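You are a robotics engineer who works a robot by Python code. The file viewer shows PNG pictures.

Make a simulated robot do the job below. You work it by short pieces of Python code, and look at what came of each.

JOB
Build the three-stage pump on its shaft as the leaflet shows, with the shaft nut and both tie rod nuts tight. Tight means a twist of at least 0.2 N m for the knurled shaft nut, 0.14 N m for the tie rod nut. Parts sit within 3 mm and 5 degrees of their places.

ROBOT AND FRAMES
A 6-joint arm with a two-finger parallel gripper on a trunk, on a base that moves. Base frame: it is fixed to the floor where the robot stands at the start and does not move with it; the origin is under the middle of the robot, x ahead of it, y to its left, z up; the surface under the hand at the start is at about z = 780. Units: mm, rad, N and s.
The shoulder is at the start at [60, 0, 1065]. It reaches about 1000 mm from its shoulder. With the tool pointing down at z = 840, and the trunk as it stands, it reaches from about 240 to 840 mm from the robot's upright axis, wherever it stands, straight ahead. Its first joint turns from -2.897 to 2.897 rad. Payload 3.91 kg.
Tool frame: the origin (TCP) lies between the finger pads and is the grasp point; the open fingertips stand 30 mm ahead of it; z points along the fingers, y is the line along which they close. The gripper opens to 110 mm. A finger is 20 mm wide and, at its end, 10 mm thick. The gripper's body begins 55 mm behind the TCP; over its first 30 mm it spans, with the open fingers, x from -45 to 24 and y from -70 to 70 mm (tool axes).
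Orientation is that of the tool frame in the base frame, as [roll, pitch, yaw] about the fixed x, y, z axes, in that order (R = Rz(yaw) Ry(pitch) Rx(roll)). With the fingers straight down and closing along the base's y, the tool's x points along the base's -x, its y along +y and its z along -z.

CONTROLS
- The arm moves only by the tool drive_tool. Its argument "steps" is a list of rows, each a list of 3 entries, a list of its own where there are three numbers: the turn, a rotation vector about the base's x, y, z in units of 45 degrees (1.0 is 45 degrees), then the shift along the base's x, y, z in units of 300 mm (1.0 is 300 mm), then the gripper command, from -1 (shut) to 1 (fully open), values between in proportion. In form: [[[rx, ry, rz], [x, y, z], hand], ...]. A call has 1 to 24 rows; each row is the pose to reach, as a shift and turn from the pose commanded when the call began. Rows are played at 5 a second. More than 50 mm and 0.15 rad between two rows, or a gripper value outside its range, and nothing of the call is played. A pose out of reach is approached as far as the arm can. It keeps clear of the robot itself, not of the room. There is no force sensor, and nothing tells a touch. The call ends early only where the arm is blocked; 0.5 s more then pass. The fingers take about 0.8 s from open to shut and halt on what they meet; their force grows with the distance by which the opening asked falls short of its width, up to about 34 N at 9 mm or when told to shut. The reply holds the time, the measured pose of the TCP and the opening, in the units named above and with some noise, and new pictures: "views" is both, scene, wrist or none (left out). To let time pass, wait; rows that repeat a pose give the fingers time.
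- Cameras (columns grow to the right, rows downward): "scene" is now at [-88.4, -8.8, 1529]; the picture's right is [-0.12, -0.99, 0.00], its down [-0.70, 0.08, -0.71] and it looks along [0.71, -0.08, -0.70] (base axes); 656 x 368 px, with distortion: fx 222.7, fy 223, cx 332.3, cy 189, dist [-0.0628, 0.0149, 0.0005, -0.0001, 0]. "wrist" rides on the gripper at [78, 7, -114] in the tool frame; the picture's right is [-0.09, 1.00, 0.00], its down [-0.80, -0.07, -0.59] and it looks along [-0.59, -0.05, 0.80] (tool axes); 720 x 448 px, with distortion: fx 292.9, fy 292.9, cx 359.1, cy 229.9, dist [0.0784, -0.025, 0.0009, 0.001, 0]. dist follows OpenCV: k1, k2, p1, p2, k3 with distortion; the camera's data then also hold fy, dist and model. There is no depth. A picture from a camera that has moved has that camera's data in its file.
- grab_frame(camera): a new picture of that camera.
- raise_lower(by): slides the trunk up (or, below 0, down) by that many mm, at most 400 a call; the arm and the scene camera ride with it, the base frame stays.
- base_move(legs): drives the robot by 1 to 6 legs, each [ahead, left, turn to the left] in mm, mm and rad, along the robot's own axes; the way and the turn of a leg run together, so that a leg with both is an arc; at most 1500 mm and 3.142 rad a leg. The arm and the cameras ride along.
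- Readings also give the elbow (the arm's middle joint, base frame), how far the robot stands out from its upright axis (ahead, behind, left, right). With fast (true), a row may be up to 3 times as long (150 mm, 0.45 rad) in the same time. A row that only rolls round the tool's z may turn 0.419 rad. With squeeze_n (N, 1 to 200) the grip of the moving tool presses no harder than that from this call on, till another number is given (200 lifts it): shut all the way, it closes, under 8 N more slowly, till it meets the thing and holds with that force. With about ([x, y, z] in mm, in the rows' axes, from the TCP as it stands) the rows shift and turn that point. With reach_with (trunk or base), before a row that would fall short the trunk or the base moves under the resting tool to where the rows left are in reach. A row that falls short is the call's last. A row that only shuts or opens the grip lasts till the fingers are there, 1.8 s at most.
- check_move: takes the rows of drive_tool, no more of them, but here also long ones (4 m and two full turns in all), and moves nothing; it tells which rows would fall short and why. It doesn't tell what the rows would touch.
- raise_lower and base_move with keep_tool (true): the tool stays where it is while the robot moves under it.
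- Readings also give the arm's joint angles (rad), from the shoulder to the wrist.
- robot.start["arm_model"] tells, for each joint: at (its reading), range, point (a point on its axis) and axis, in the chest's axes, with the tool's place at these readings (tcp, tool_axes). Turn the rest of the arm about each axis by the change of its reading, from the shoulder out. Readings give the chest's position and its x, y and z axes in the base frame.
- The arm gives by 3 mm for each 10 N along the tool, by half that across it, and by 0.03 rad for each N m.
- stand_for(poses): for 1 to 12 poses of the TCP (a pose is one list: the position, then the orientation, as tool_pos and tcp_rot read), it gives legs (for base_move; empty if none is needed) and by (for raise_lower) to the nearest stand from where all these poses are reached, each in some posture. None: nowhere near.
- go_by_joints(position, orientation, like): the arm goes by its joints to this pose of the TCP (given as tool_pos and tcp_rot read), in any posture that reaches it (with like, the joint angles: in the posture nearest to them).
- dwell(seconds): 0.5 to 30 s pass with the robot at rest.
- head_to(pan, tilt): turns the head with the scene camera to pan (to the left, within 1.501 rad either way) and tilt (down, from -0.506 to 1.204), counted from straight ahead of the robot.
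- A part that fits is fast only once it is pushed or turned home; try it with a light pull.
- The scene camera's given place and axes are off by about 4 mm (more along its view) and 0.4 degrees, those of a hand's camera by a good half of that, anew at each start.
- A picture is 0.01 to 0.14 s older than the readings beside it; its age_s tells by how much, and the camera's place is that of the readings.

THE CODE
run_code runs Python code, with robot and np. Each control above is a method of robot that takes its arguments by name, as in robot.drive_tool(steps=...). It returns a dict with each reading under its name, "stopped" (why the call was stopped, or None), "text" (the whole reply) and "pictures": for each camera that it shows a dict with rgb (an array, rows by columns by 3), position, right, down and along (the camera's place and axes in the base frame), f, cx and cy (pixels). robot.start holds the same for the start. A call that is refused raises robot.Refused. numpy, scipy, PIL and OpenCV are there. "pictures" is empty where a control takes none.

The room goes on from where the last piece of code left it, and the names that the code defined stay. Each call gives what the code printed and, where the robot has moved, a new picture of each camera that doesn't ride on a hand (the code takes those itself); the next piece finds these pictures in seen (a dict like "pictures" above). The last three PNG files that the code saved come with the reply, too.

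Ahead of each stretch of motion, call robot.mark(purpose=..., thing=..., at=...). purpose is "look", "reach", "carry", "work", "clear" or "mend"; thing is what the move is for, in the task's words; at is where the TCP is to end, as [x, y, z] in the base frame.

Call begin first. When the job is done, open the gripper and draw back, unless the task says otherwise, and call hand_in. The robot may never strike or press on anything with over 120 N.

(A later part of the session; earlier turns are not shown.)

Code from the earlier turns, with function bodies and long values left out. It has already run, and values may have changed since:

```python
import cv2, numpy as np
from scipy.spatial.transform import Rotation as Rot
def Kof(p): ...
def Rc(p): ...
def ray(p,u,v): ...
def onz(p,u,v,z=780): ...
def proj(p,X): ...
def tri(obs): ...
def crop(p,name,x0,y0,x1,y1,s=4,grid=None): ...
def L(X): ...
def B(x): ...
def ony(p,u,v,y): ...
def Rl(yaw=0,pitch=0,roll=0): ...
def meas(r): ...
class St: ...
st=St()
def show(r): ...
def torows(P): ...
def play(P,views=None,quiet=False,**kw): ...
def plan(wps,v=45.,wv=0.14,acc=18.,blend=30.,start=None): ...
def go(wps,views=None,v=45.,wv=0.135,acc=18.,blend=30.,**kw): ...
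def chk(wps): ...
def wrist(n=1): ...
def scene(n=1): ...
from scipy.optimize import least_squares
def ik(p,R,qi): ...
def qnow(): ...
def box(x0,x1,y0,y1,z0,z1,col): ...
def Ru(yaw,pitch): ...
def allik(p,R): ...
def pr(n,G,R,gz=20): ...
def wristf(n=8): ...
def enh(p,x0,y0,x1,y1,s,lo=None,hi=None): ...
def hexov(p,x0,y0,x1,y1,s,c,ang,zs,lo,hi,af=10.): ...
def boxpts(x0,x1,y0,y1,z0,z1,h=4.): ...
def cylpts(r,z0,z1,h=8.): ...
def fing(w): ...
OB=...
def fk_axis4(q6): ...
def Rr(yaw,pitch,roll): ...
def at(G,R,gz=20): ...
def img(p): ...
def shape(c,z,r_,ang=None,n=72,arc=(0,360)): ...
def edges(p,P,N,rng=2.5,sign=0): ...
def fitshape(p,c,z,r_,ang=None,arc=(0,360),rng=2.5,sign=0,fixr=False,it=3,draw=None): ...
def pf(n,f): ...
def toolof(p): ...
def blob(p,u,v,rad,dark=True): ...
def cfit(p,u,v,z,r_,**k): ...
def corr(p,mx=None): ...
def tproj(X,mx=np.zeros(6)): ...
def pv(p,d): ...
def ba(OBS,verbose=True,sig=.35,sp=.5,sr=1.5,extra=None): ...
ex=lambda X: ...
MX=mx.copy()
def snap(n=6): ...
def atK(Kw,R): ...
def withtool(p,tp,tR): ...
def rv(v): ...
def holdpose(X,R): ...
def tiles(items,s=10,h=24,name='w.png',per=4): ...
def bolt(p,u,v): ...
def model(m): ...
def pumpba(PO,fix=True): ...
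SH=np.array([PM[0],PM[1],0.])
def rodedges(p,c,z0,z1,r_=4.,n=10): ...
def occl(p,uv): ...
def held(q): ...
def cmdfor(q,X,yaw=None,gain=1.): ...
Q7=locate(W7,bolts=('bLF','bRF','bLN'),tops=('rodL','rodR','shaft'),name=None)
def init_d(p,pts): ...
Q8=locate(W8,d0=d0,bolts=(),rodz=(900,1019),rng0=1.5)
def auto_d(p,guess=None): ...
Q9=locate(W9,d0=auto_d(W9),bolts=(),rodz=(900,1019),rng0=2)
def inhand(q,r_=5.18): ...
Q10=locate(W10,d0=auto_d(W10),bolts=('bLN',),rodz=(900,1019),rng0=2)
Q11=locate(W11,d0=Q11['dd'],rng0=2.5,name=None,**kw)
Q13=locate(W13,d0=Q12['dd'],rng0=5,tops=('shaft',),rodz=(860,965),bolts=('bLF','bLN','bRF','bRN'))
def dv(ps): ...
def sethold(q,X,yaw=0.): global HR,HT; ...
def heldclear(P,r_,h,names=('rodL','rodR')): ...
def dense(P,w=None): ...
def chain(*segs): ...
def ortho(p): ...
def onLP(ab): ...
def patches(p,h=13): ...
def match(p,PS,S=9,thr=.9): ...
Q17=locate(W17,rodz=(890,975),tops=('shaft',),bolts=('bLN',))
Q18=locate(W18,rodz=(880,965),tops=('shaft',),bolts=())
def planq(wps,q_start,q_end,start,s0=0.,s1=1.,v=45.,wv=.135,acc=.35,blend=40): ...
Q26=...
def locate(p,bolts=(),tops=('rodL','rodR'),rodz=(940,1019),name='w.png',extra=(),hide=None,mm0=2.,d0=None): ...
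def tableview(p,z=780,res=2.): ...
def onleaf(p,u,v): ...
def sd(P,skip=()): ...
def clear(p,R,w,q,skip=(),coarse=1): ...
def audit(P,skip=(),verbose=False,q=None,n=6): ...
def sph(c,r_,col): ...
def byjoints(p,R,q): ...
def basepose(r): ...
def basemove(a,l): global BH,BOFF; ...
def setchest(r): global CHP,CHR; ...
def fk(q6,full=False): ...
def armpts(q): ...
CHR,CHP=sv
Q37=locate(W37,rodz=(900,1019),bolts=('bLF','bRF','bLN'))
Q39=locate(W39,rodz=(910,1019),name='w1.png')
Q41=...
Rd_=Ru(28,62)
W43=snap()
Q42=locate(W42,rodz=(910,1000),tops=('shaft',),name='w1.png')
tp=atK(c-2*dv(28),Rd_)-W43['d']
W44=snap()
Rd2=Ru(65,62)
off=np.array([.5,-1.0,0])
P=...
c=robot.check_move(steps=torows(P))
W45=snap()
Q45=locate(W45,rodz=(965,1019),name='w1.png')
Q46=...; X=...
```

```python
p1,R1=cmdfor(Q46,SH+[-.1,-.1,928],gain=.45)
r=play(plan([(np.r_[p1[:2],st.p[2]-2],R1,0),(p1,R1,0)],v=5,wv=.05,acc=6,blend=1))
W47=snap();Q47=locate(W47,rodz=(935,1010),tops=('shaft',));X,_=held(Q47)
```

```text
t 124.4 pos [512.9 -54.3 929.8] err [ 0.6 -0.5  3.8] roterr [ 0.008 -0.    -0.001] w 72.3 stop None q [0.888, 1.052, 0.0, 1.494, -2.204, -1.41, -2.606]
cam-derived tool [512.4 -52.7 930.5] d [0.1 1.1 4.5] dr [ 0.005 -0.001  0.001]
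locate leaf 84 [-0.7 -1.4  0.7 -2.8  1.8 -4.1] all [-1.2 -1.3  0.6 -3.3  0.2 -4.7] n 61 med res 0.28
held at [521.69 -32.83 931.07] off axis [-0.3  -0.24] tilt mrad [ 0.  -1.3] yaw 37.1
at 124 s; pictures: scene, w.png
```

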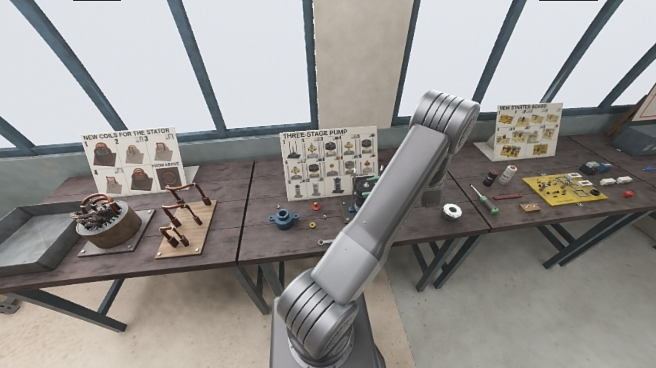

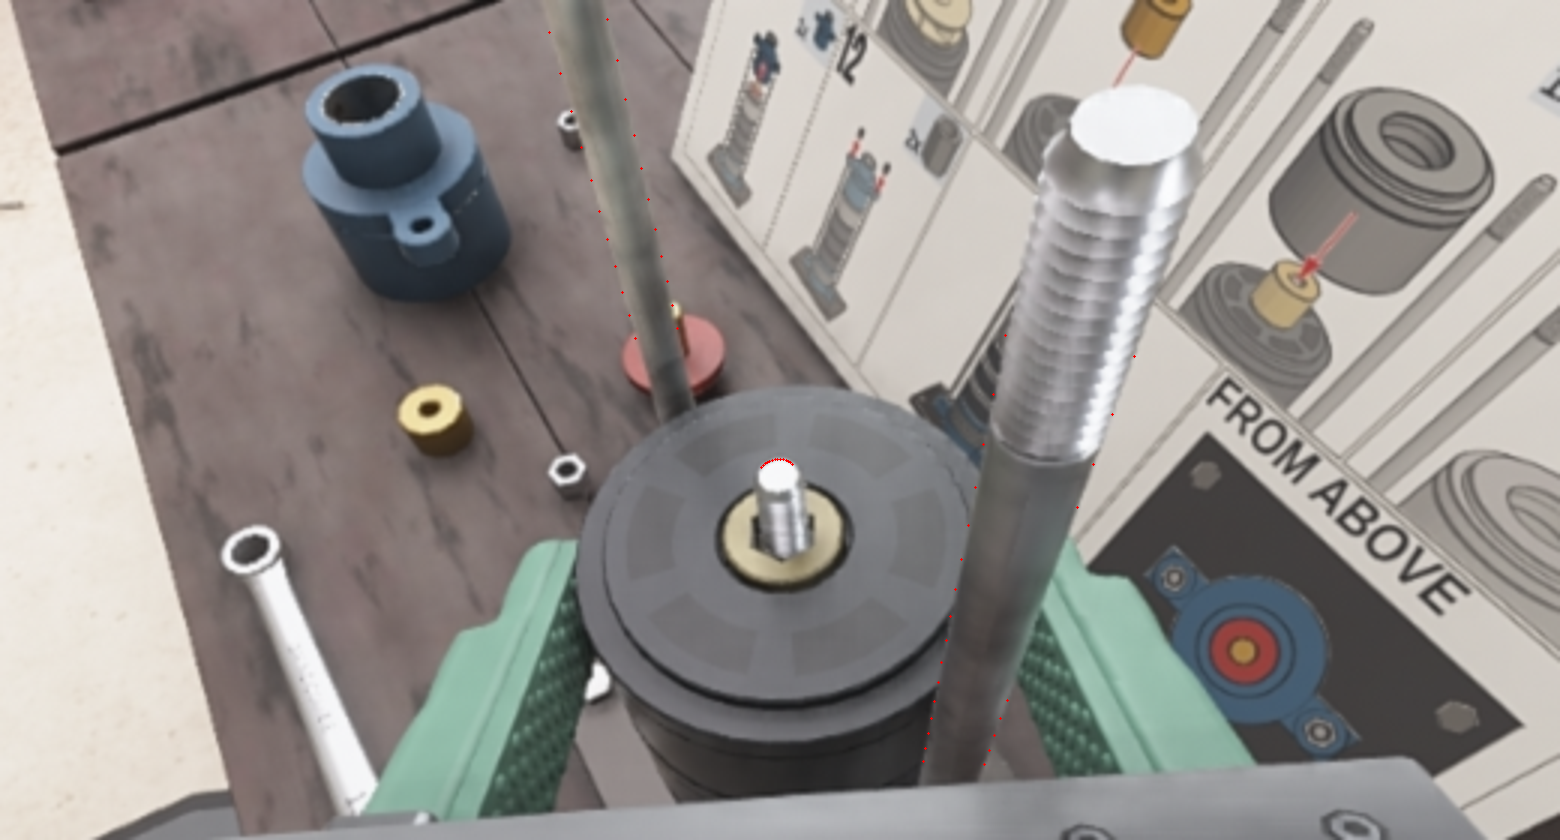

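```python
OB['stack']=(*SH[:2],37,932);OB.pop('imp',None);OB['shaft']=(*SH[:2],4,946.5)
LV=[Q7,Q8,Q9,Q10,Q11,Q13,Q17,Q18,Q37,Q39,Q41,Q42,Q45,Q46,Q47,Q26]
def multi(X0,r_,views,ang=None,sign=0,rng=2.5,arc=(0,360),label=''):
    X=np.array(X0,float)
    for it in range(3):
        o=[];rs=[]
        for q in views:
            uv=proj(q,B(shape(X,X[2],r_+2,n=8)[0]))
            if ((B(X)-q['position'])@q['along'])<20 or not occl(q,uv).all(): continue
            f=fitshape(q,X,X[2],r_,ang=ang,sign=sign,rng=rng if it==0 else 1.5,arc=arc)
            if f['rms']<.35 and abs(f['r']-r_)<.2*r_+.3: o.append((q,*f['uv']));rs.append((f['r'],f['ang']))
        Xb,e=tri(o);e=np.array(e);keep=np.abs(e).max(1)<max(.8,2*np.median(np.abs(e).max(1)))
        Xb,e=tri([a for a,k in zip(o,keep) if k]);X=L(Xb)
    print(label,X.round(2),'n',keep.sum(),'r,ang',np.median(rs,0).round(2),'res',np.abs(e).max().round(1));return X
KN=multi((466.4,187.6,794),3.8,LV,sign=1,label='knurl hole');multi(KN,13,LV,sign=-1,label='knurl top')
NB=multi((503,133.5,790),3.6,LV,sign=1,label='nutB hole');NA=multi((585.7,331.2,790),3.6,LV,sign=1,label='nutA hole')
RV=multi((571,169,815),5,LV,sign=-1,rng=4,label='valve stem')
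L1=multi((496.6,249.3,821),4.6,LV,sign=1,label='lug1')
tiles([(q,*proj(q,B(KN-[0,0,6]))[0],shape(KN,KN[2],13,n=24)[0],shape(KN,778,13,n=24)[0]) for q in(Q13,Q18,Q47,Q42)]+[(q,*proj(q,B(NB-[0,0,6]))[0],shape(NB,NB[2],7,n=12)[0],shape(NB,778,7,n=12)[0]) for q in(Q11,Q18)]+[(q,*proj(q,B(RV-[0,0,20]))[0],shape(RV,RV[2],5,n=12)[0],shape(RV,792,19,n=24)[0]) for q in(Q11,Q13)],s=7,h=34)
```

```text
knurl hole [466.57 188.88 792.37] n 13 r,ang [4.28 0.  ] res 0.4
knurl top [466.6  188.84 792.29] n 13 r,ang [12.42  0.  ] res 0.4
nutB hole [503.15 135.02 788.77] n 14 r,ang [3.94 0.  ] res 0.3
nutA hole [586.5  332.45 789.12] n 12 r,ang [3.73 0.  ] res 0.7
Traceback (most recent call last):
  File "code88", line 18, in <module>
    RV=multi((571,169,815),5,LV,sign=-1,rng=4,label='valve stem')
  File "code88", line 13, in multi
    Xb,e=tri(o);e=np.array(e);keep=np.abs(e).max(1)<max(.8,2*np.median(np.abs(e).max(1)))
         ~~~^^^
  File "code2", line 23, in tri
    X=np.linalg.solve(A,b)
numpy.linalg.LinAlgError: Singular matrix
at 124 s; pictures: none, as the robot has not moved
```

```python
X,e=tri([(Q7,235.3,123.3),(Q11,168,91.7),(Q13,206.3,68),(Q42,231.7,124.3),(Q41,191.5,179.3)]);RV=L(X);print(RV,e)
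RV=multi(RV,4.8,LV,sign=-1,rng=2,label='valve stem')
L1=multi((496.6,250.5,820),4.6,LV,sign=1,label='lug1')
tiles([(q,*proj(q,B(KN-[0,0,6]))[0],shape(KN,KN[2],12.5,n=24)[0],shape(KN,776,12.5,n=24)[0]) for q in(Q13,Q18,Q47,Q42)]+[(q,*proj(q,B(NB-[0,0,6]))[0],shape(NB,NB[2],7,n=12)[0],shape(NB,777,7,n=12)[0]) for q in(Q11,Q18)]+[(q,*proj(q,B(RV-[0,0,20]))[0],shape(RV,RV[2],5,n=12)[0],shape(RV,790,19,n=24)[0]) for q in(Q11,Q13)],s=7,h=34)
```

```text
[564.031 166.019 810.354] [array([ 0., -0.]), array([-0.3,  0.6]), array([ 0.4, -0.1]), array([-0.1,  0.1]), array([-0.1, -0.3])]
Traceback (most recent call last):
  File "code89", line 3, in <module>
    RV=multi(RV,4.8,LV,sign=-1,rng=2,label='valve stem')
  File "code88", line 13, in multi
    Xb,e=tri(o);e=np.array(e);keep=np.abs(e).max(1)<max(.8,2*np.median(np.abs(e).max(1)))
         ~~~^^^
  File "code2", line 23, in tri
    X=np.linalg.solve(A,b)
numpy.linalg.LinAlgError: Singular matrix
at 124 s; pictures: none, as the robot has not moved
```

```python
RV=L(X);pf('stem',fitshape(Q11,RV,RV[2],4.8,rng=2))
tiles([(q,*proj(q,B(KN-[0,0,6]))[0],shape(KN,KN[2],12.5,n=24)[0],shape(KN,777,12.5,n=24)[0]) for q in(Q13,Q18,Q47,Q42)]+[(q,*proj(q,B(NB-[0,0,6]))[0],shape(NB,NB[2],7,n=12)[0],shape(NB,777,7,n=12)[0]) for q in(Q11,Q18)]+[(q,*proj(q,B(RV-[0,0,15]))[0],shape(RV,RV[2],5,n=12)[0],shape(RV,790,19,n=24)[0]) for q in(Q11,Q13)],s=7,h=34)
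```

```text
stem {'c': array([564.45, 167.09]), 'r': np.float64(6.27), 'ang': np.float64(0.0), 'uv': array([166.9 ,  91.42]), 'rms': 0.24}
at 124 s; pictures: w.png
```

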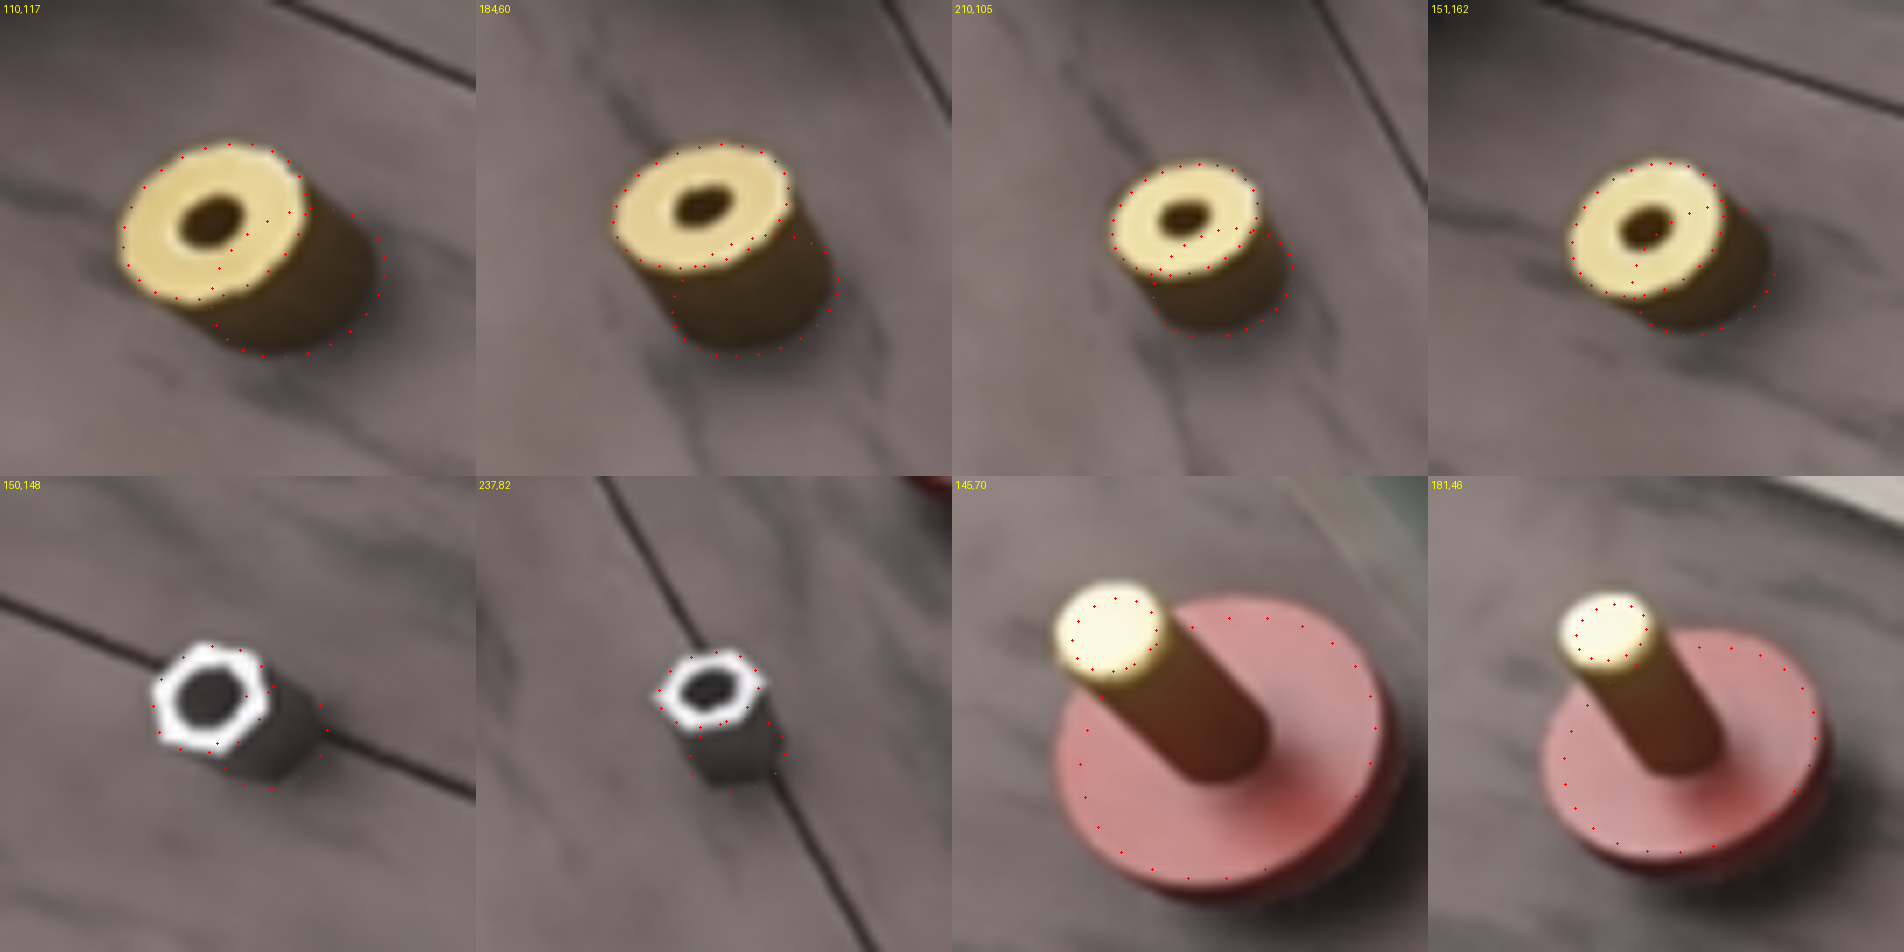

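```python
print('rail edge model',tproj([[24,0,-55],[20,0,-55],[18,0,-55],[22,0,-57]],MX))
g=img(W44).mean(2);print([(u,250+int(np.argmax(np.abs(np.diff(g[250:285,u]))))+.5) for u in(330,360,390)])
OB.update(knurl=(*KN[:2],13,793),red=(*RV[:2],21,811),nutB=(*NB[:2],8,789),nutA=(*NA[:2],8,789))
def Rv(yaw): return Rl(yaw,0)
p_r=st.p+[0,0,3]-dv(65)*78+[0,0,14]
def simflip(pa,Ra,pb,qb6):
    qa,e1=ik(pa,Ra,qnow());az=np.degrees(np.arctan2(pb[1]-CHP[1],pb[0]-60))
    qb,e2=ik(pb,Rv(az-qb6+8),np.radians([-az-8,25,100,0,55,qb6]));worst={};T=[]
    for s in np.linspace(0,1,25):
        q=qa+(qb-qa)*s;p,R=fk(q);T.append(p)
        for k,v in clear(p,R,60,q,coarse=3).items(): worst[k]=min(worst.get(k,1e9),v)
    T=np.array(T);u=(T[-1]-T[0])/np.linalg.norm(T[-1]-T[0]);D=T-T[0];dev=np.linalg.norm(D-np.outer(np.clip(D@u,0,np.linalg.norm(T[-1]-T[0])),u),axis=1).max()
    print(pa,pb,round(e1+e2,4),np.degrees(qa).round(0),np.degrees(qb).round(0),'dev',dev.round(0),'sink',(min(T[0,2],T[-1,2])-T[:,2].min()).round(0),{k:round(float(v)) for k,v in sorted(worst.items(),key=lambda x:x[1])[:3]});return qb
for pa in[(430,-125,1000),(410,-110,1100),(400,20,1020),(400,120,1000)]:
    for pb in[(440,190,960),(420,190,1050)]: simflip(np.array(pa,float),Rd2,np.array(pb,float),-155)
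```

```text
rail edge model [[359.371 262.357]
 [360.658 272.967]
 [361.275 278.056]
 [360.074 272.924]]
[(330, 267.5), (360, 265.5), (390, 263.5)]
[ 430. -125. 1000.] [440. 190. 960.] 0.0 [  63.   53.   84. -136.  -92. -148.] [ -11.   29.  108.   -0.   42. -153.] dev 241.0 sink 0.0 {'fing-rodR': -2, 'body-rodR': -2, 'body-rodL': 4}
[ 430. -125. 1000.] [ 420.  190. 1050.] 0.0 [  63.   53.   84. -136.  -92. -148.] [ -11.   17.  106.   -0.   57. -152.] dev 257.0 sink 0.0 {'fing-rodR': -3, 'body-rodR': 21, 'fing-rodL': 27}
[ 410. -110. 1100.] [440. 190. 960.] 0.0 [  64.   42.   85. -136.  -99. -141.] [ -11.   29.  108.   -0.   42. -153.] dev 249.0 sink 0.0 {'body-rodL': 18, 'fing-rodL': 26, 'wrist-rodL': 52}
[ 410. -110. 1100.] [ 420.  190. 1050.] 0.0 [  64.   42.   85. -136.  -99. -141.] [ -11.   17.  106.   -0.   57. -152.] dev 257.0 sink 0.0 {'fing-rodL': 41, 'fing-rodR': 69, 'body-rodR': 92}
[ 400.   20. 1020.] [440. 190. 960.] 0.0 [  57.   40.  109. -131.  -81. -154.] [ -11.   29.  108.   -0.   42. -153.] dev 192.0 sink 0.0 {'fing-rodL': -3, 'body-rodL': 1, 'body-rodR': 11}
[ 400.   20. 1020.] [ 420.  190. 1050.] 0.0 [  57.   40.  109. -131.  -81. -154.] [ -11.   17.  106.   -0.   57. -152.] dev 203.0 sink 0.0 {'fing-rodL': -3, 'body-rodR': 30, 'fing-rodR': 36}
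[ 400.  120. 1000.] [440. 190. 960.] 0.0 [  46.   38.  123. -119.  -70. -161.] [ -11.   29.  108.   -0.   42. -153.] dev 169.0 sink 0.0 {'fing-rodL': -3, 'body-rodL': 7, 'fing-stack': 25}
[ 400.  120. 1000.] [ 420.  190. 1050.] 0.0 [  46.   38.  123. -119.  -70. -161.] [ -11.   17.  106.   -0.   57. -152.] dev 184.0 sink 6.0 {'fing-rodL': -2, 'body-rodL': 30, 'body-rodR': 38}
at 124 s; pictures: none, as the robot has not moved
```

```python
for pa,Ra in[((420,0,1100),Ru(50,50)),((420,80,1100),Ru(50,50)),((420,80,1090),Ru(55,42)),((420,130,1080),Ru(55,45))]:
    for pb in[(450,190,930),(440,190,1020)]: simflip(np.array(pa,float),Ra,np.array(pb,float),-150)
```

```text
[ 420.    0. 1100.] [450. 190. 930.] 0.0 [  56.   25.  108. -130.  -74. -133.] [ -10.   34.  108.   -0.   38. -148.] dev 177.0 sink 0.0 {'fing-rodL': 3, 'body-rodL': 14, 'fing-stack': 40}
[ 420.    0. 1100.] [ 440.  190. 1020.] 0.0 [  56.   25.  108. -130.  -74. -133.] [ -11.   22.  105.   -0.   53. -148.] dev 178.0 sink 0.0 {'fing-rodL': 14, 'fing-rodR': 80, 'body-rodL': 85}
[ 420.   80. 1100.] [450. 190. 930.] 0.0 [  47.   19.  117. -124.  -67. -132.] [ -10.   34.  108.   -0.   38. -148.] dev 164.0 sink 0.0 {'fing-rodL': 4, 'body-rodL': 22, 'fing-stack': 47}
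[ 420.   80. 1100.] [ 440.  190. 1020.] 0.0 [  47.   19.  117. -124.  -67. -132.] [ -11.   22.  105.   -0.   53. -148.] dev 166.0 sink 0.0 {'fing-rodL': 14, 'fing-rodR': 84, 'body-rodL': 92}
[ 420.   80. 1090.] [450. 190. 930.] 0.0 [  45.   19.  114. -134.  -65. -127.] [ -10.   34.  108.   -0.   38. -148.] dev 173.0 sink 0.0 {'fing-rodL': 16, 'body-rodL': 25, 'fing-stack': 53}
[ 420.   80. 1090.] [ 440.  190. 1020.] 0.0 [  45.   19.  114. -134.  -65. -127.] [ -11.   22.  105.   -0.   53. -148.] dev 181.0 sink 0.0 {'fing-rodL': 19, 'fing-rodR': 96, 'body-rodL': 97}
[ 420.  130. 1080.] [450. 190. 930.] 0.0 [  39.   17.  120. -126.  -61. -130.] [ -10.   34.  108.   -0.   38. -148.] dev 165.0 sink 0.0 {'fing-rodL': 15, 'body-rodL': 28, 'fing-stack': 54}
[ 420.  130. 1080.] [ 440.  190. 1020.] 0.0 [  39.   17.  120. -126.  -61. -130.] [ -11.   22.  105.   -0.   53. -148.] dev 175.0 sink 0.0 {'fing-rodL': 19, 'body-rodL': 95, 'fing-rodR': 97}
at 124 s; pictures: none, as the robot has not moved
```

```python
pa=np.array([415,110,1110.]);Ra=Ru(55,45);pb=np.array([435,195,1075.])
qb=simflip(pa,Ra,pb,-155);Rb=fk(qb)[1]
p1=st.p+[0,0,3];P=[(p1,st.R,73),(p1,st.R,90)]
P+=plan([(p1-dv(65)*80+[0,0,14],st.R,90),((425,-115,1010),Ru(62,58),75),((405,0,1085),Ru(58,50),60),(pa,Ra,50)],start=P[-1],blend=18)
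audit(dense(P),skip=('stack',),n=5);print(robot.check_move(steps=torows(P))['text'])
```

```text
[ 415.  110. 1110.] [ 435.  195. 1075.] 0.0 [  43.   15.  117. -130.  -67. -126.] [ -12.   16.  101.   -0.   62. -153.] dev 197.0 sink 0.0 {'fing-rodL': 66, 'fing-rodR': 123, 'body-rodL': 127}
rows 42 q end [  43.   15.  117. -130.  -67. -126.] maxstep [2. 2. 2. 1. 1. 2.] lim margin [102.  57.  35.  28.  27.  22.] min|q5| 67.0
{'fing-rodR': 11.2, 'body-rodR': 11.7, 'wrist-rodR': 28.8, 'fing-shaft': 32.3, 'fing-rodL': 36.1}
every row is in reach
at 124 s; pictures: scene
```

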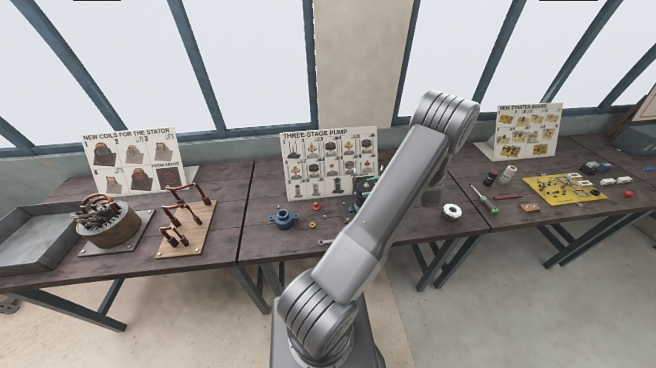

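```python
Ra=Ru(46,46);pb=np.array([438,195,1060.]);qb=simflip(pa,Ra,pb,-155);Rb=fk(qb)[1]
P=[(p1,st.R,73),(p1,st.R,90)]
P+=plan([(p1-dv(65)*80+[0,0,14],st.R,90),((425,-115,1010),Ru(60,58),75),((405,0,1085),Ru(53,50),60),(pa,Ra,50)],start=P[-1],blend=18)
audit(dense(P),skip=('stack',),n=3)
robot.mark(purpose='clear',thing='third diffuser',at=B(pa).tolist())
r=play(P)
robot.mark(purpose='reach',thing='knurled shaft nut',at=B((KN[0],KN[1],813.5)).tolist())
r=byjoints(pb,Rb,qb);setchest(r)
yawb=np.degrees(np.arctan2(-Rb[1,0],-Rb[0,0]));print(yawb)
P=plan([((KN[0],KN[1],858),Rv(yawb),44)],acc=14);audit(dense(P),n=4)
r=play(P)
W48=snap();crop(W48,'w.png',100,0,620,280,3,20)
f=fitshape(W48,KN,KN[2],4.3,rng=6,sign=1);pf('hole',f);pf('top',fitshape(W48,f['c'],KN[2],12.5,rng=2,sign=-1))
```

```text
[ 415.  110. 1110.] [ 438.  195. 1060.] 0.0 [  42.   12.  121. -125.  -61. -123.] [ -12.   18.  102.   -0.   60. -153.] dev 177.0 sink 0.0 {'fing-rodL': 52, 'fing-rodR': 109, 'body-rodL': 131}
rows 42 q end [  42.   12.  121. -125.  -61. -123.] maxstep [2. 2. 2. 1. 2. 2.] lim margin [101.  57.  31.  29.  27.  22.] min|q5| 61.0
{'fing-rodR': 11.2, 'body-rodR': 11.7, 'wrist-rodR': 28.8}
t 128.5 pos [ 414.1  111.3 1110.5] err [-0.9  1.3  0.5] roterr [0.009 0.    0.003] w 50.9 stop None q [0.744, 0.223, 0.0, 2.103, -2.173, -1.07, -2.157]
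t 133.4 pos [ 437.2  194.9 1060.7] err [-0.8 -0.1  0.7] roterr [0.002 0.001 0.003] w 50.9 stop None q [-0.194, 0.314, 0.0, 1.784, 0.002, 1.044, -2.681]
164.0750050671741
rows 24 q end [ -10.   45.  106.   -0.   29. -155.] maxstep [0. 2. 0. 0. 2. 0.] lim margin [153.  73.  45. 164.  56.  17.] min|q5| 29.0
{'fing-lug1': 24.2, 'fing-knurl': 36.1, 'fing-head': 44.7, 'fing-table': 48.0}
t 136.2 pos [467.  188.2 857.3] err [ 0.4 -0.6 -0.7] roterr [0.    0.007 0.004] w 44.7 stop None q [-0.166, 0.792, 0.0, 1.843, 0.002, 0.508, -2.709]
cam-derived tool [466.  190.4 859.4] d [-0.6  1.5  1.4] dr [0.002 0.006 0.007]
hole {'c': array([464.94, 189.9 ]), 'r': np.float64(4.5), 'ang': np.float64(0.0), 'uv': array([363.01, 162.79]), 'rms': 0.21}
top {'c': array([465.14, 189.67]), 'r': np.float64(12.47), 'ang': np.float64(0.0), 'uv': array([363.23, 162.41]), 'rms': 0.3}
at 136 s; pictures: scene, w.png
```

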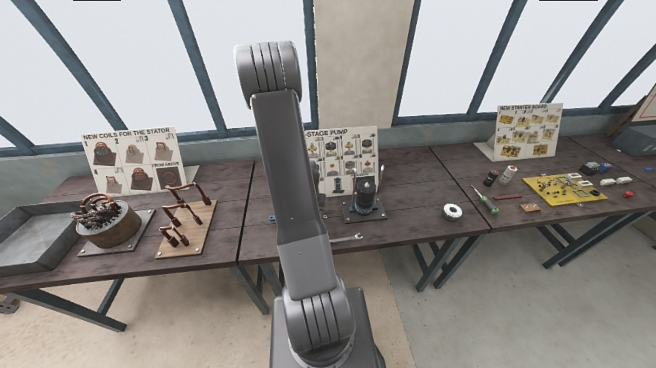

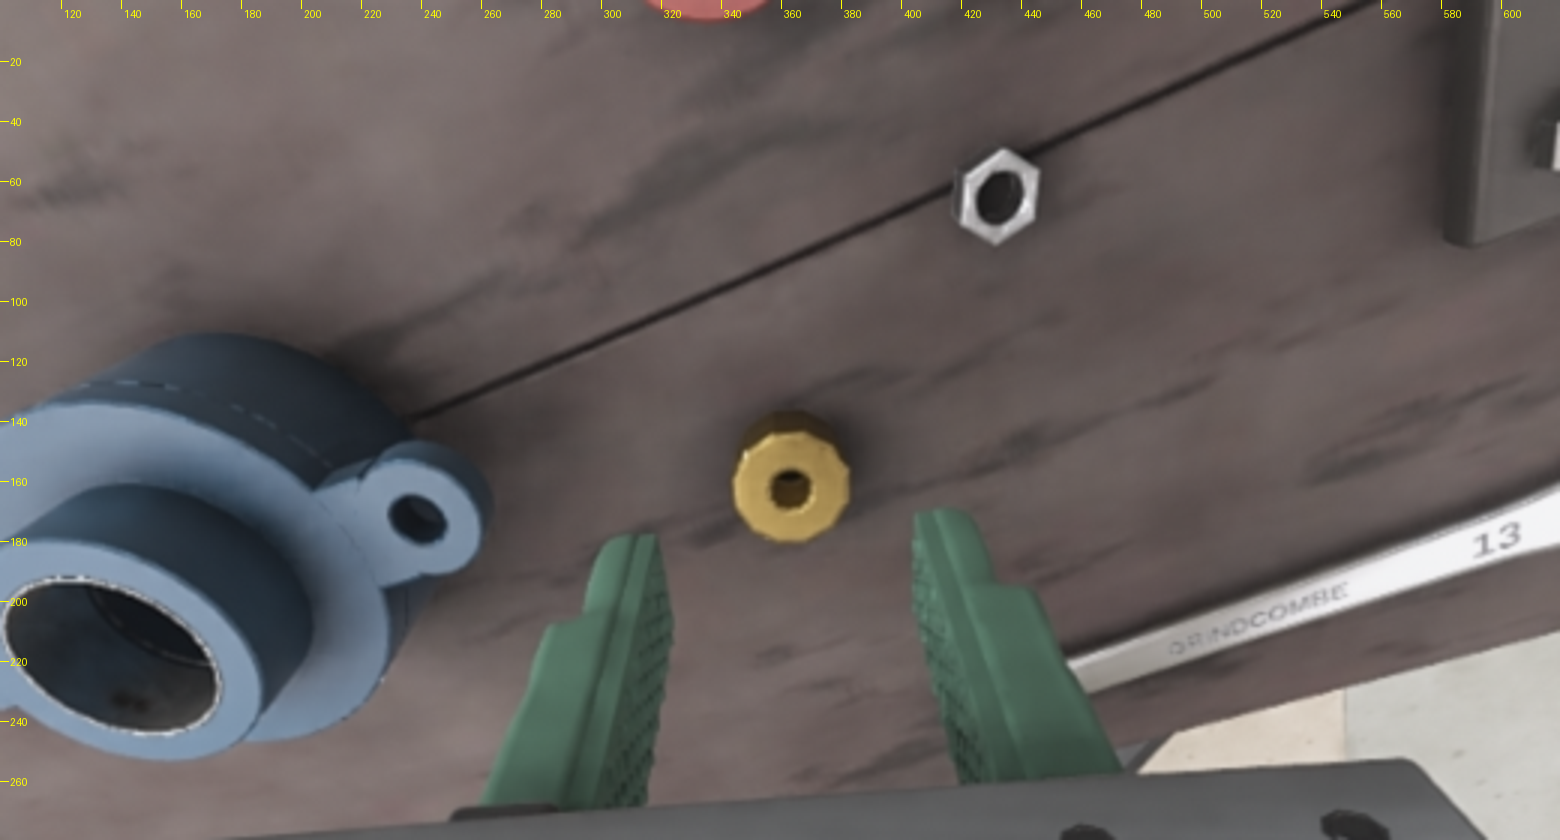

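```python
def poly_angle(p,c,z,r0,n):
    P,N=shape(c,z,r0,n=180);E,nn,g=edges(p,P,N,rng=1.5,sign=-1);Xs=np.array([L(onz(p,*e,z)) for e in E])[:,:2]-np.array(c)[:2]
    a=np.arctan2(Xs[:,1],Xs[:,0]);rr=np.linalg.norm(Xs,axis=1);A=np.c_[np.ones(180),np.cos(a),np.sin(a),np.cos(n*a),np.sin(n*a)]
    co=least_squares(lambda x:A@x-rr,[r0,0,0,0,0],loss='soft_l1',f_scale=.1).x;return np.degrees(np.arctan2(co[4],co[3]))/n,co
a12,co=poly_angle(W48,(465.1,189.75),KN[2],12.5,12);print('vertex at',a12,co)
yaw=a12+15+30*np.round((yawb-a12-15)/30);print(yaw)
def vcmd(q,X,yaw,tip=25.,gain=.5):
    """commanded pose that puts the point 'tip' mm ahead of the TCP at X with the hand upright"""
    dR=Rot.from_matrix(Rv(yaw)@q['tR'].T).as_rotvec();cp,cR=q['cmd'];full=Rot.from_matrix(Rv(yaw)@cR.T).as_rotvec()
    y0=np.degrees(np.arctan2(-cR[1,0],-cR[0,0]));dy=(yaw-y0+180)%360-180
    tilt=np.cross(q['tR'][:,2],[0,0,-1.]);Rn=Rot.from_euler('z',dy,degrees=True).as_matrix()@cR
    zc=rv(gain*tilt)@cR[:,2];Rn=rv(np.cross(Rn[:,2],zc))@Rn
    return cp+cR[:,2]*tip+(np.array(X,float)-q['tp']-q['tR'][:,2]*tip)-Rn[:,2]*tip,Rn
p1,R1=vcmd(W48,(465.1,189.75,783.8+5),yaw)
r=play(plan([(p1,R1,38)],acc=12))
W49=snap();crop(W49,'w.png',290,130,440,275,8,10)
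def intool(q,X): return q['tR'].T@(np.array(X,float)-q['tp'])
for z in(791,792.3,793.5):
    f=fitshape(W49,KN,z,4.4,rng=4,sign=1);f2=fitshape(W49,f['c'],z,12.5,rng=2,sign=-1);print(z,f['c'],f['r'],f2['c'],f2['r'],intool(W49,np.r_[f2['c'],z]))
```

```text
vertex at -1.6600810024155779 [12.466  0.064 -0.079  0.2   -0.072]
163.33991899758442
t 137.4 pos [466.1 187.8 824.4] err [ 0.3 -0.4 12. ] roterr [-0.003  0.005  0.004] w 37.8 stop stopped in row 4: the arm was blocked; the commanded pose is now the measured one q [-0.168, 0.874, 0.0, 1.845, -0.01, 0.422, -2.683]
clock: 137.4
tool_pos: [525.4, -28.9, 824.4]
tcp_rot: [3.137, 0.001, 0.279]
grip_width: 37.8
joint angles: [-0.168, 0.874, 0.0, 1.845, -0.01, 0.422, -2.683]
elbow: [405.1, -48.7, 1381.8]
joints allow a turn about the tool's z of: [5.585, -0.349]
trunk travel left (down, up): [-480.0, 60.0]
robot x, y, heading: [129.7, -274.7, 0.559]
stands out: [566.0, 280.0, 280.0, 280.0]
chest position: [132.7, -277.1, 1064.8]
chest axes: [[0.8473, 0.5311, -0.0012], [-0.5311, 0.8473, -0.0002], [0.0009, 0.0008, 1.0]]
head pan, tilt: [-0.117, 0.777]
stopped in row 4: the arm was blocked; the commanded pose is now the measured one
cam-derived tool [465.7 188.7 825.3] d [-0.1  0.5 12.9] dr [-0.003  0.006  0.007]
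791 [469.   188.33] 5.1 [468.54 187.63] 13.24 [ 3.079  0.036 34.3  ]
792.3 [469.23 187.84] 4.57 [469.16 187.44] 13.15 [ 3.726  0.051 32.999]
793.5 [469.21 187.04] 4.37 [469.92 185.77] 12.48 [ 4.92   1.447 31.803]
at 137 s; pictures: scene, w.png
```

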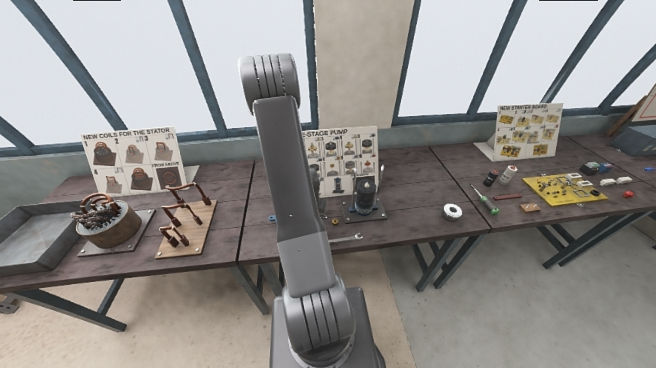

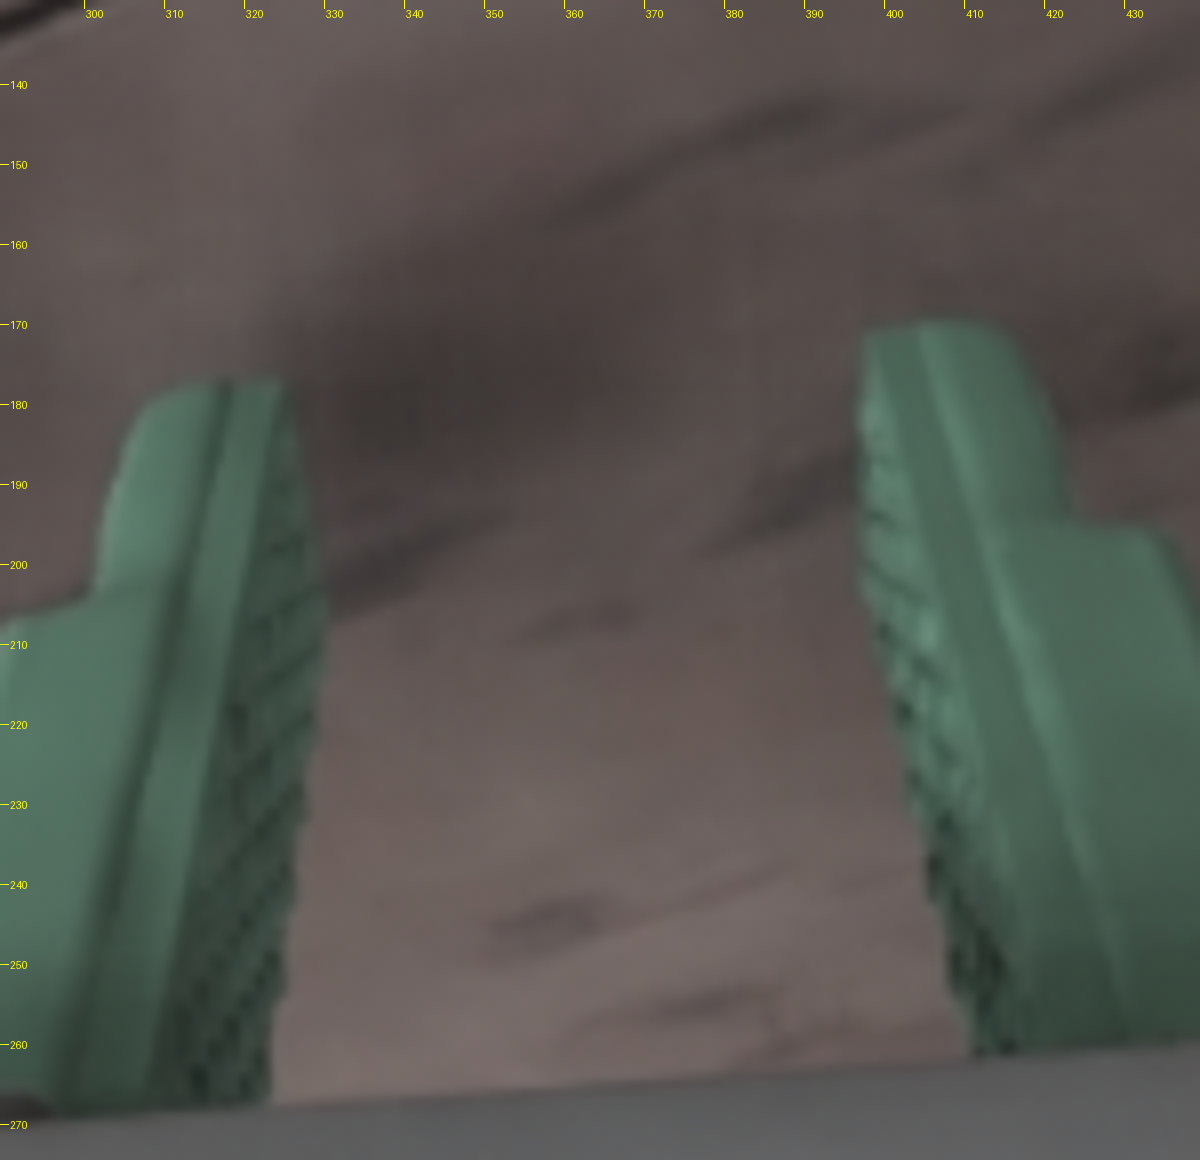

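```python
import inspect
from PIL import Image
W50=snap()
S50=scene(3)
Image.fromarray(np.clip(W50['rgb'],0,255).astype(np.uint8)).resize((1440,896),Image.LANCZOS).save('w50.png')
crop(S50,'s50.png',200,130,460,290,5,False)
print(W50['tp'],W50['position'])
print(st.last['text'])
```

```text
cam-derived tool [465.7 188.7 825.3] d [-0.1  0.5 12.9] dr [-0.003  0.006  0.007]
[465.694 188.655 825.305] [600.734 -10.535 938.999]
clock: 137.4
tool_pos: [525.4, -28.9, 824.4]
tcp_rot: [3.137, 0.001, 0.279]
grip_width: 37.8
joint angles: [-0.168, 0.874, 0.0, 1.845, -0.01, 0.422, -2.683]
elbow: [405.1, -48.7, 1381.8]
joints allow a turn about the tool's z of: [5.585, -0.349]
trunk travel left (down, up): [-480.0, 60.0]
robot x, y, heading: [129.7, -274.7, 0.559]
stands out: [566.0, 280.0, 280.0, 280.0]
chest position: [132.7, -277.1, 1064.8]
chest axes: [[0.8473, 0.5311, -0.0012], [-0.5311, 0.8473, -0.0002], [0.0009, 0.0008, 1.0]]
head pan, tilt: [-0.117, 0.777]
stopped in row 4: the arm was blocked; the commanded pose is now the measured one
at 137 s; pictures: w50.png, s50.png
```

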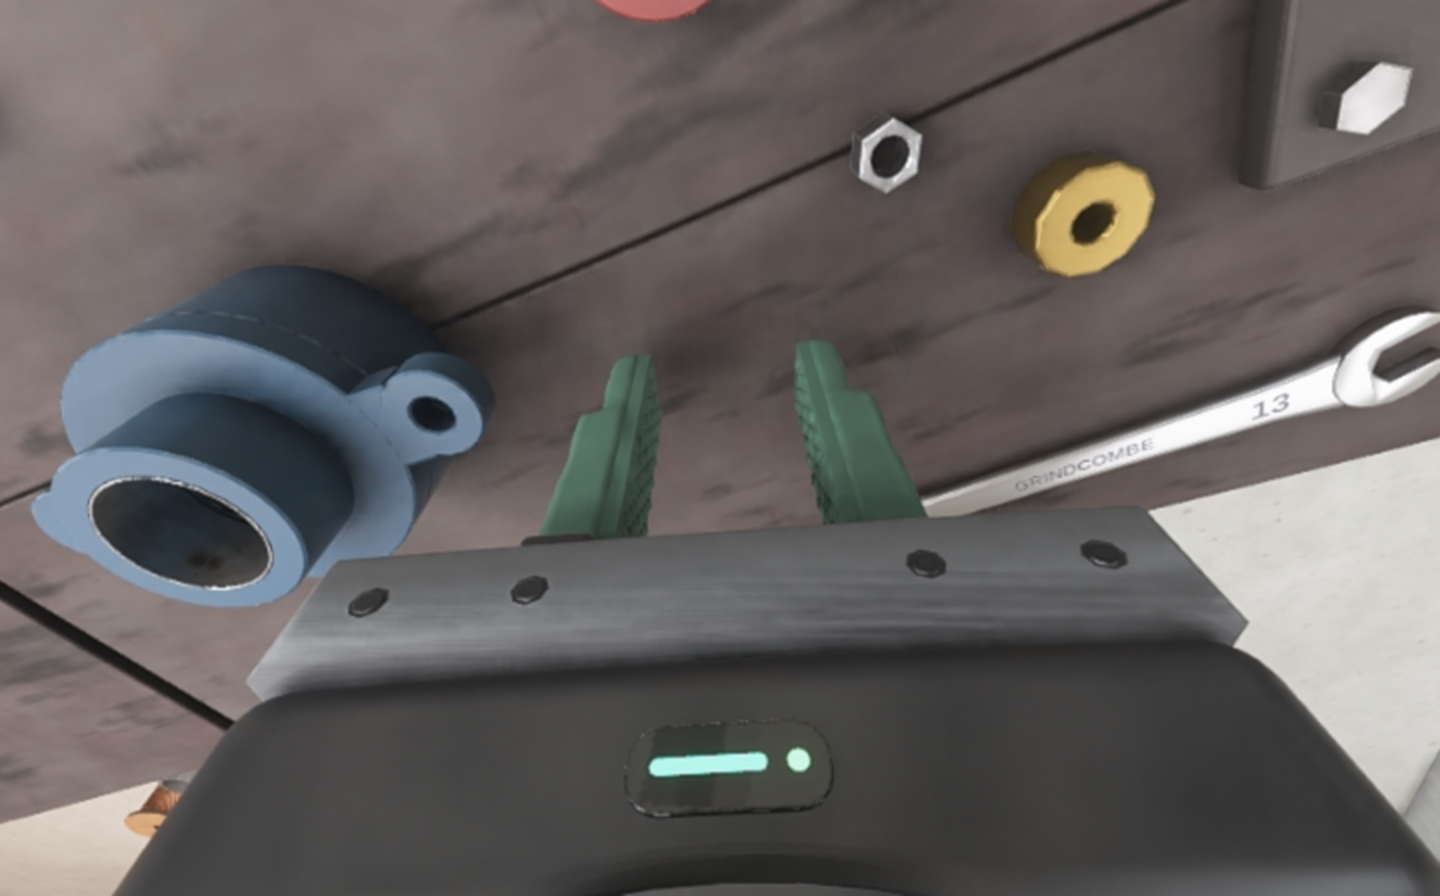

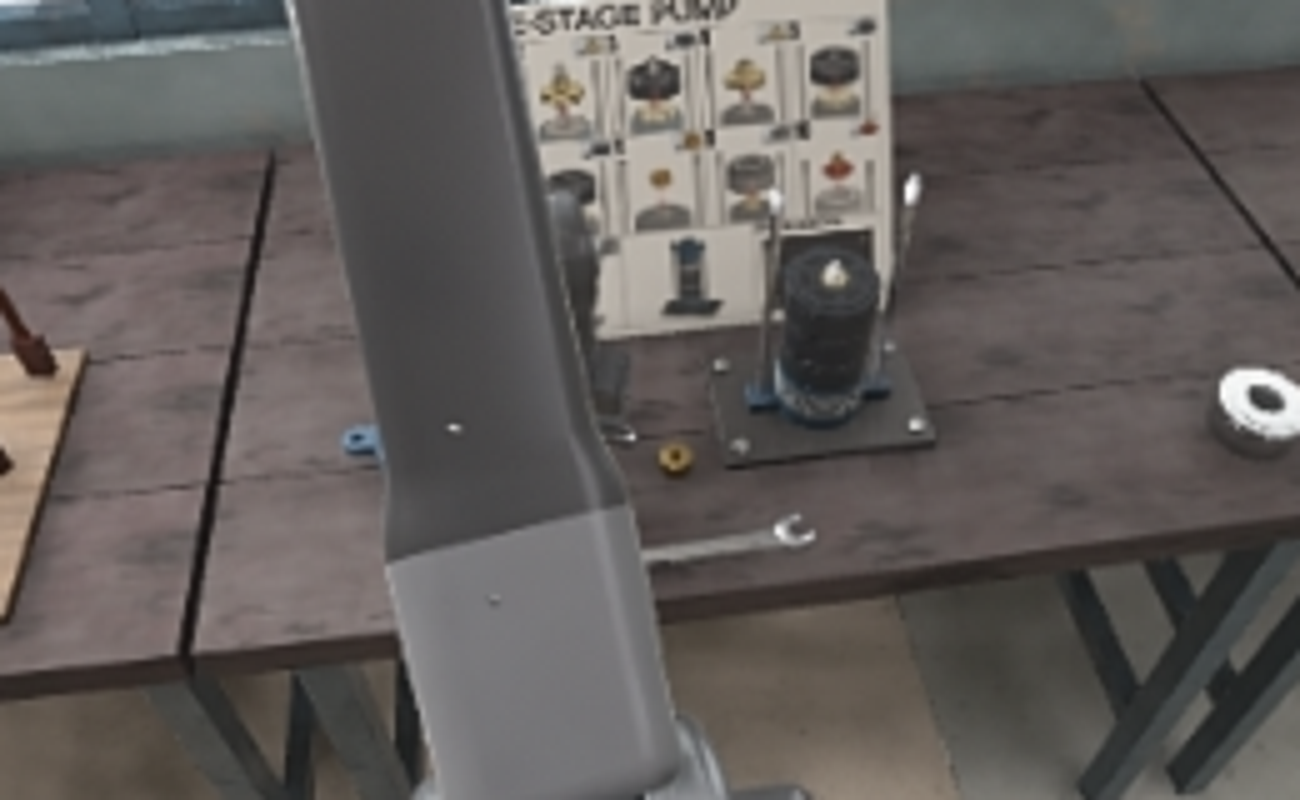

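```python
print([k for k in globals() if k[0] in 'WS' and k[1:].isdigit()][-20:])
p=W50
print('nut',onz(p,1094/2,221/2,792.3))
print('nutB',onz(p,888/2,156/2,788.9), NB)
print('lug',onz(p,431/2,413/2,821))
print('neck',onz(p,181/2,532/2,848))
print('spanner',onz(p,1400/2,360/2,782))
print('KN',KN)
for k in ['W47','W48','W49']:
    if k in globals():
        w=globals()[k]; print(k,w['tp'],w.get('cmd'))
Image.fromarray(np.clip(W48['rgb'],0,255).astype(np.uint8)).resize((1440,896),Image.LANCZOS).save('w48.png')
print(OB)
```

```text
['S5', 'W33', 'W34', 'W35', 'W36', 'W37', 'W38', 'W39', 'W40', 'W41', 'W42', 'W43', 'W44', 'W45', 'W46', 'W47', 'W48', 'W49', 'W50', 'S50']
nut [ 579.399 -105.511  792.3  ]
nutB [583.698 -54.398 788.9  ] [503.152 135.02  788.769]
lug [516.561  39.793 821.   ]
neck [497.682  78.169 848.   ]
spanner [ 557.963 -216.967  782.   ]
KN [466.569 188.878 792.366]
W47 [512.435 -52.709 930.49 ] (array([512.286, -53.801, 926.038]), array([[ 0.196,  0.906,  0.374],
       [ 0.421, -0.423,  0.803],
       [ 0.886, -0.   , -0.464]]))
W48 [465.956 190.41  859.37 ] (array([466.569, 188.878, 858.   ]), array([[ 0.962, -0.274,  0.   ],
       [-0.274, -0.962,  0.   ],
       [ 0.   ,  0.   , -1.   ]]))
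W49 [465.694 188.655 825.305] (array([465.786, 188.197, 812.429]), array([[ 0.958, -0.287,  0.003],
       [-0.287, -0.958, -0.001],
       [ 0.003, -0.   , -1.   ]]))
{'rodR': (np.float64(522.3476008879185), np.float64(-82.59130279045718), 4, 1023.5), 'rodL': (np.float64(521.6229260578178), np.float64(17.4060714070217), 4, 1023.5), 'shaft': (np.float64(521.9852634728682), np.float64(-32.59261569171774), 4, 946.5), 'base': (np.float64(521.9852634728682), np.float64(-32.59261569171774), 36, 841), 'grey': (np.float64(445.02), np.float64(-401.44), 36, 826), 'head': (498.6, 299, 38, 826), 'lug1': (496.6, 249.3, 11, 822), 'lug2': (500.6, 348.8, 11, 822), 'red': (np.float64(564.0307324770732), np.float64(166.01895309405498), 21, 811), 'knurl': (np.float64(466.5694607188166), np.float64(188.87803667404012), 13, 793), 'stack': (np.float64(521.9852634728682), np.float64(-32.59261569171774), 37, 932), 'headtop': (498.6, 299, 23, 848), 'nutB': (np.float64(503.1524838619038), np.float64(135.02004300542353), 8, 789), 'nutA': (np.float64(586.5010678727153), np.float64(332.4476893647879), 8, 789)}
at 137 s; pictures: w48.png
```

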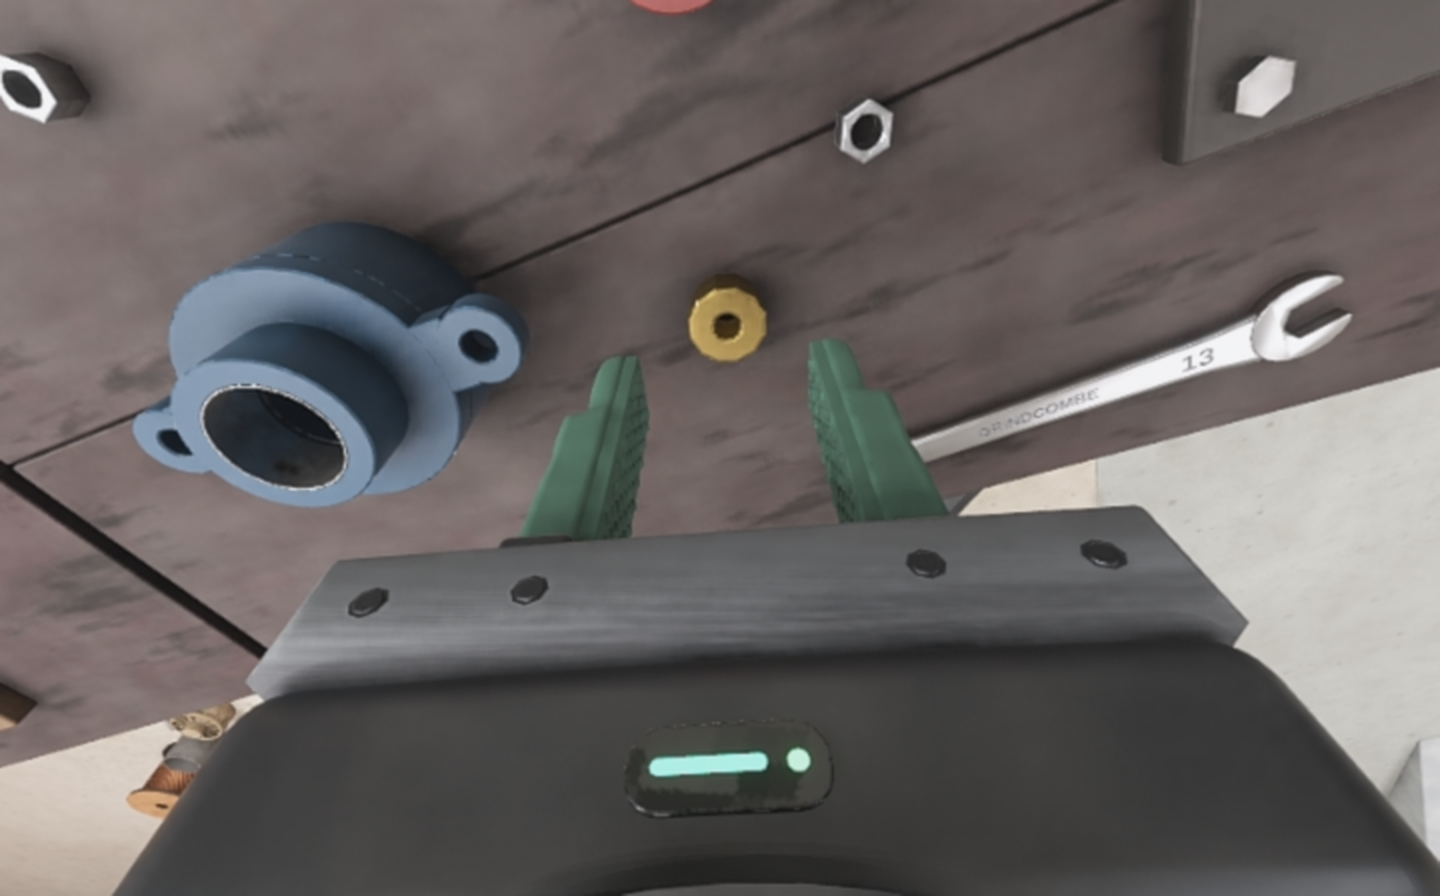

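```python
print('nut',L(onz(p,1094/2,221/2,792.3)))
print('nutB',L(onz(p,888/2,156/2,788.9)), NB)
print('lug',L(onz(p,431/2,413/2,821)), L(onz(W48,478/2,346/2,821)))
print('neck',L(onz(p,181/2,532/2,848)), L(onz(W48,275/2,437/2,848)))
print('spanner',L(onz(p,1400/2,360/2,782)), L(onz(W48,1305/2,318/2,782)))
print('nut before',L(onz(W48,728/2,326/2,792.3)))
for a in P: print(np.round(a[0],1),np.round(a[1][:,2],3),np.round(a[1][:,1],3),a[2])
print(st.p,st.w)
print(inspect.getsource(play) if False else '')
import dis
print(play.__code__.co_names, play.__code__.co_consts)
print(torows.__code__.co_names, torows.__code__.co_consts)
```

```text
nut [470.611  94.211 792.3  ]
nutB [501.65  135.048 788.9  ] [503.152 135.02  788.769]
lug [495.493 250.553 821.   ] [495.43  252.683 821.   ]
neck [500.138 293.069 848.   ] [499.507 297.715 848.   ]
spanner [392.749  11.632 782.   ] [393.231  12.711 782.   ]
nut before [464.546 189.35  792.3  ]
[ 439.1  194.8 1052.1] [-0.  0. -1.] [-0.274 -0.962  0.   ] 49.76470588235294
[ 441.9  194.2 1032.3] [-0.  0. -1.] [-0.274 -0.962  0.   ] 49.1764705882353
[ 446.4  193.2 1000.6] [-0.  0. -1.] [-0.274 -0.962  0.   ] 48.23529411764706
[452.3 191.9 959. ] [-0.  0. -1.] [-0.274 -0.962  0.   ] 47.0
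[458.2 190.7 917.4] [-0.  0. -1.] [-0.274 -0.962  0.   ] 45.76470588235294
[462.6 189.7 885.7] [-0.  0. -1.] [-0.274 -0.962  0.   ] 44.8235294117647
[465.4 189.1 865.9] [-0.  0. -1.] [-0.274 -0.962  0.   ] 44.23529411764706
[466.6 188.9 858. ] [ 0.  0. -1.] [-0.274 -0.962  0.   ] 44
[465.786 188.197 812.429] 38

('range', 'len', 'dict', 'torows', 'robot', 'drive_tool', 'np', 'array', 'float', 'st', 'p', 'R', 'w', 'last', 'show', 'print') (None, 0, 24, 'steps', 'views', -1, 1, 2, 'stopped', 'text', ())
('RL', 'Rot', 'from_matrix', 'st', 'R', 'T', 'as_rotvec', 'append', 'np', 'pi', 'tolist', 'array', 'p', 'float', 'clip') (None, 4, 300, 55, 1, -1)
at 137 s; pictures: none, as the robot has not moved
```

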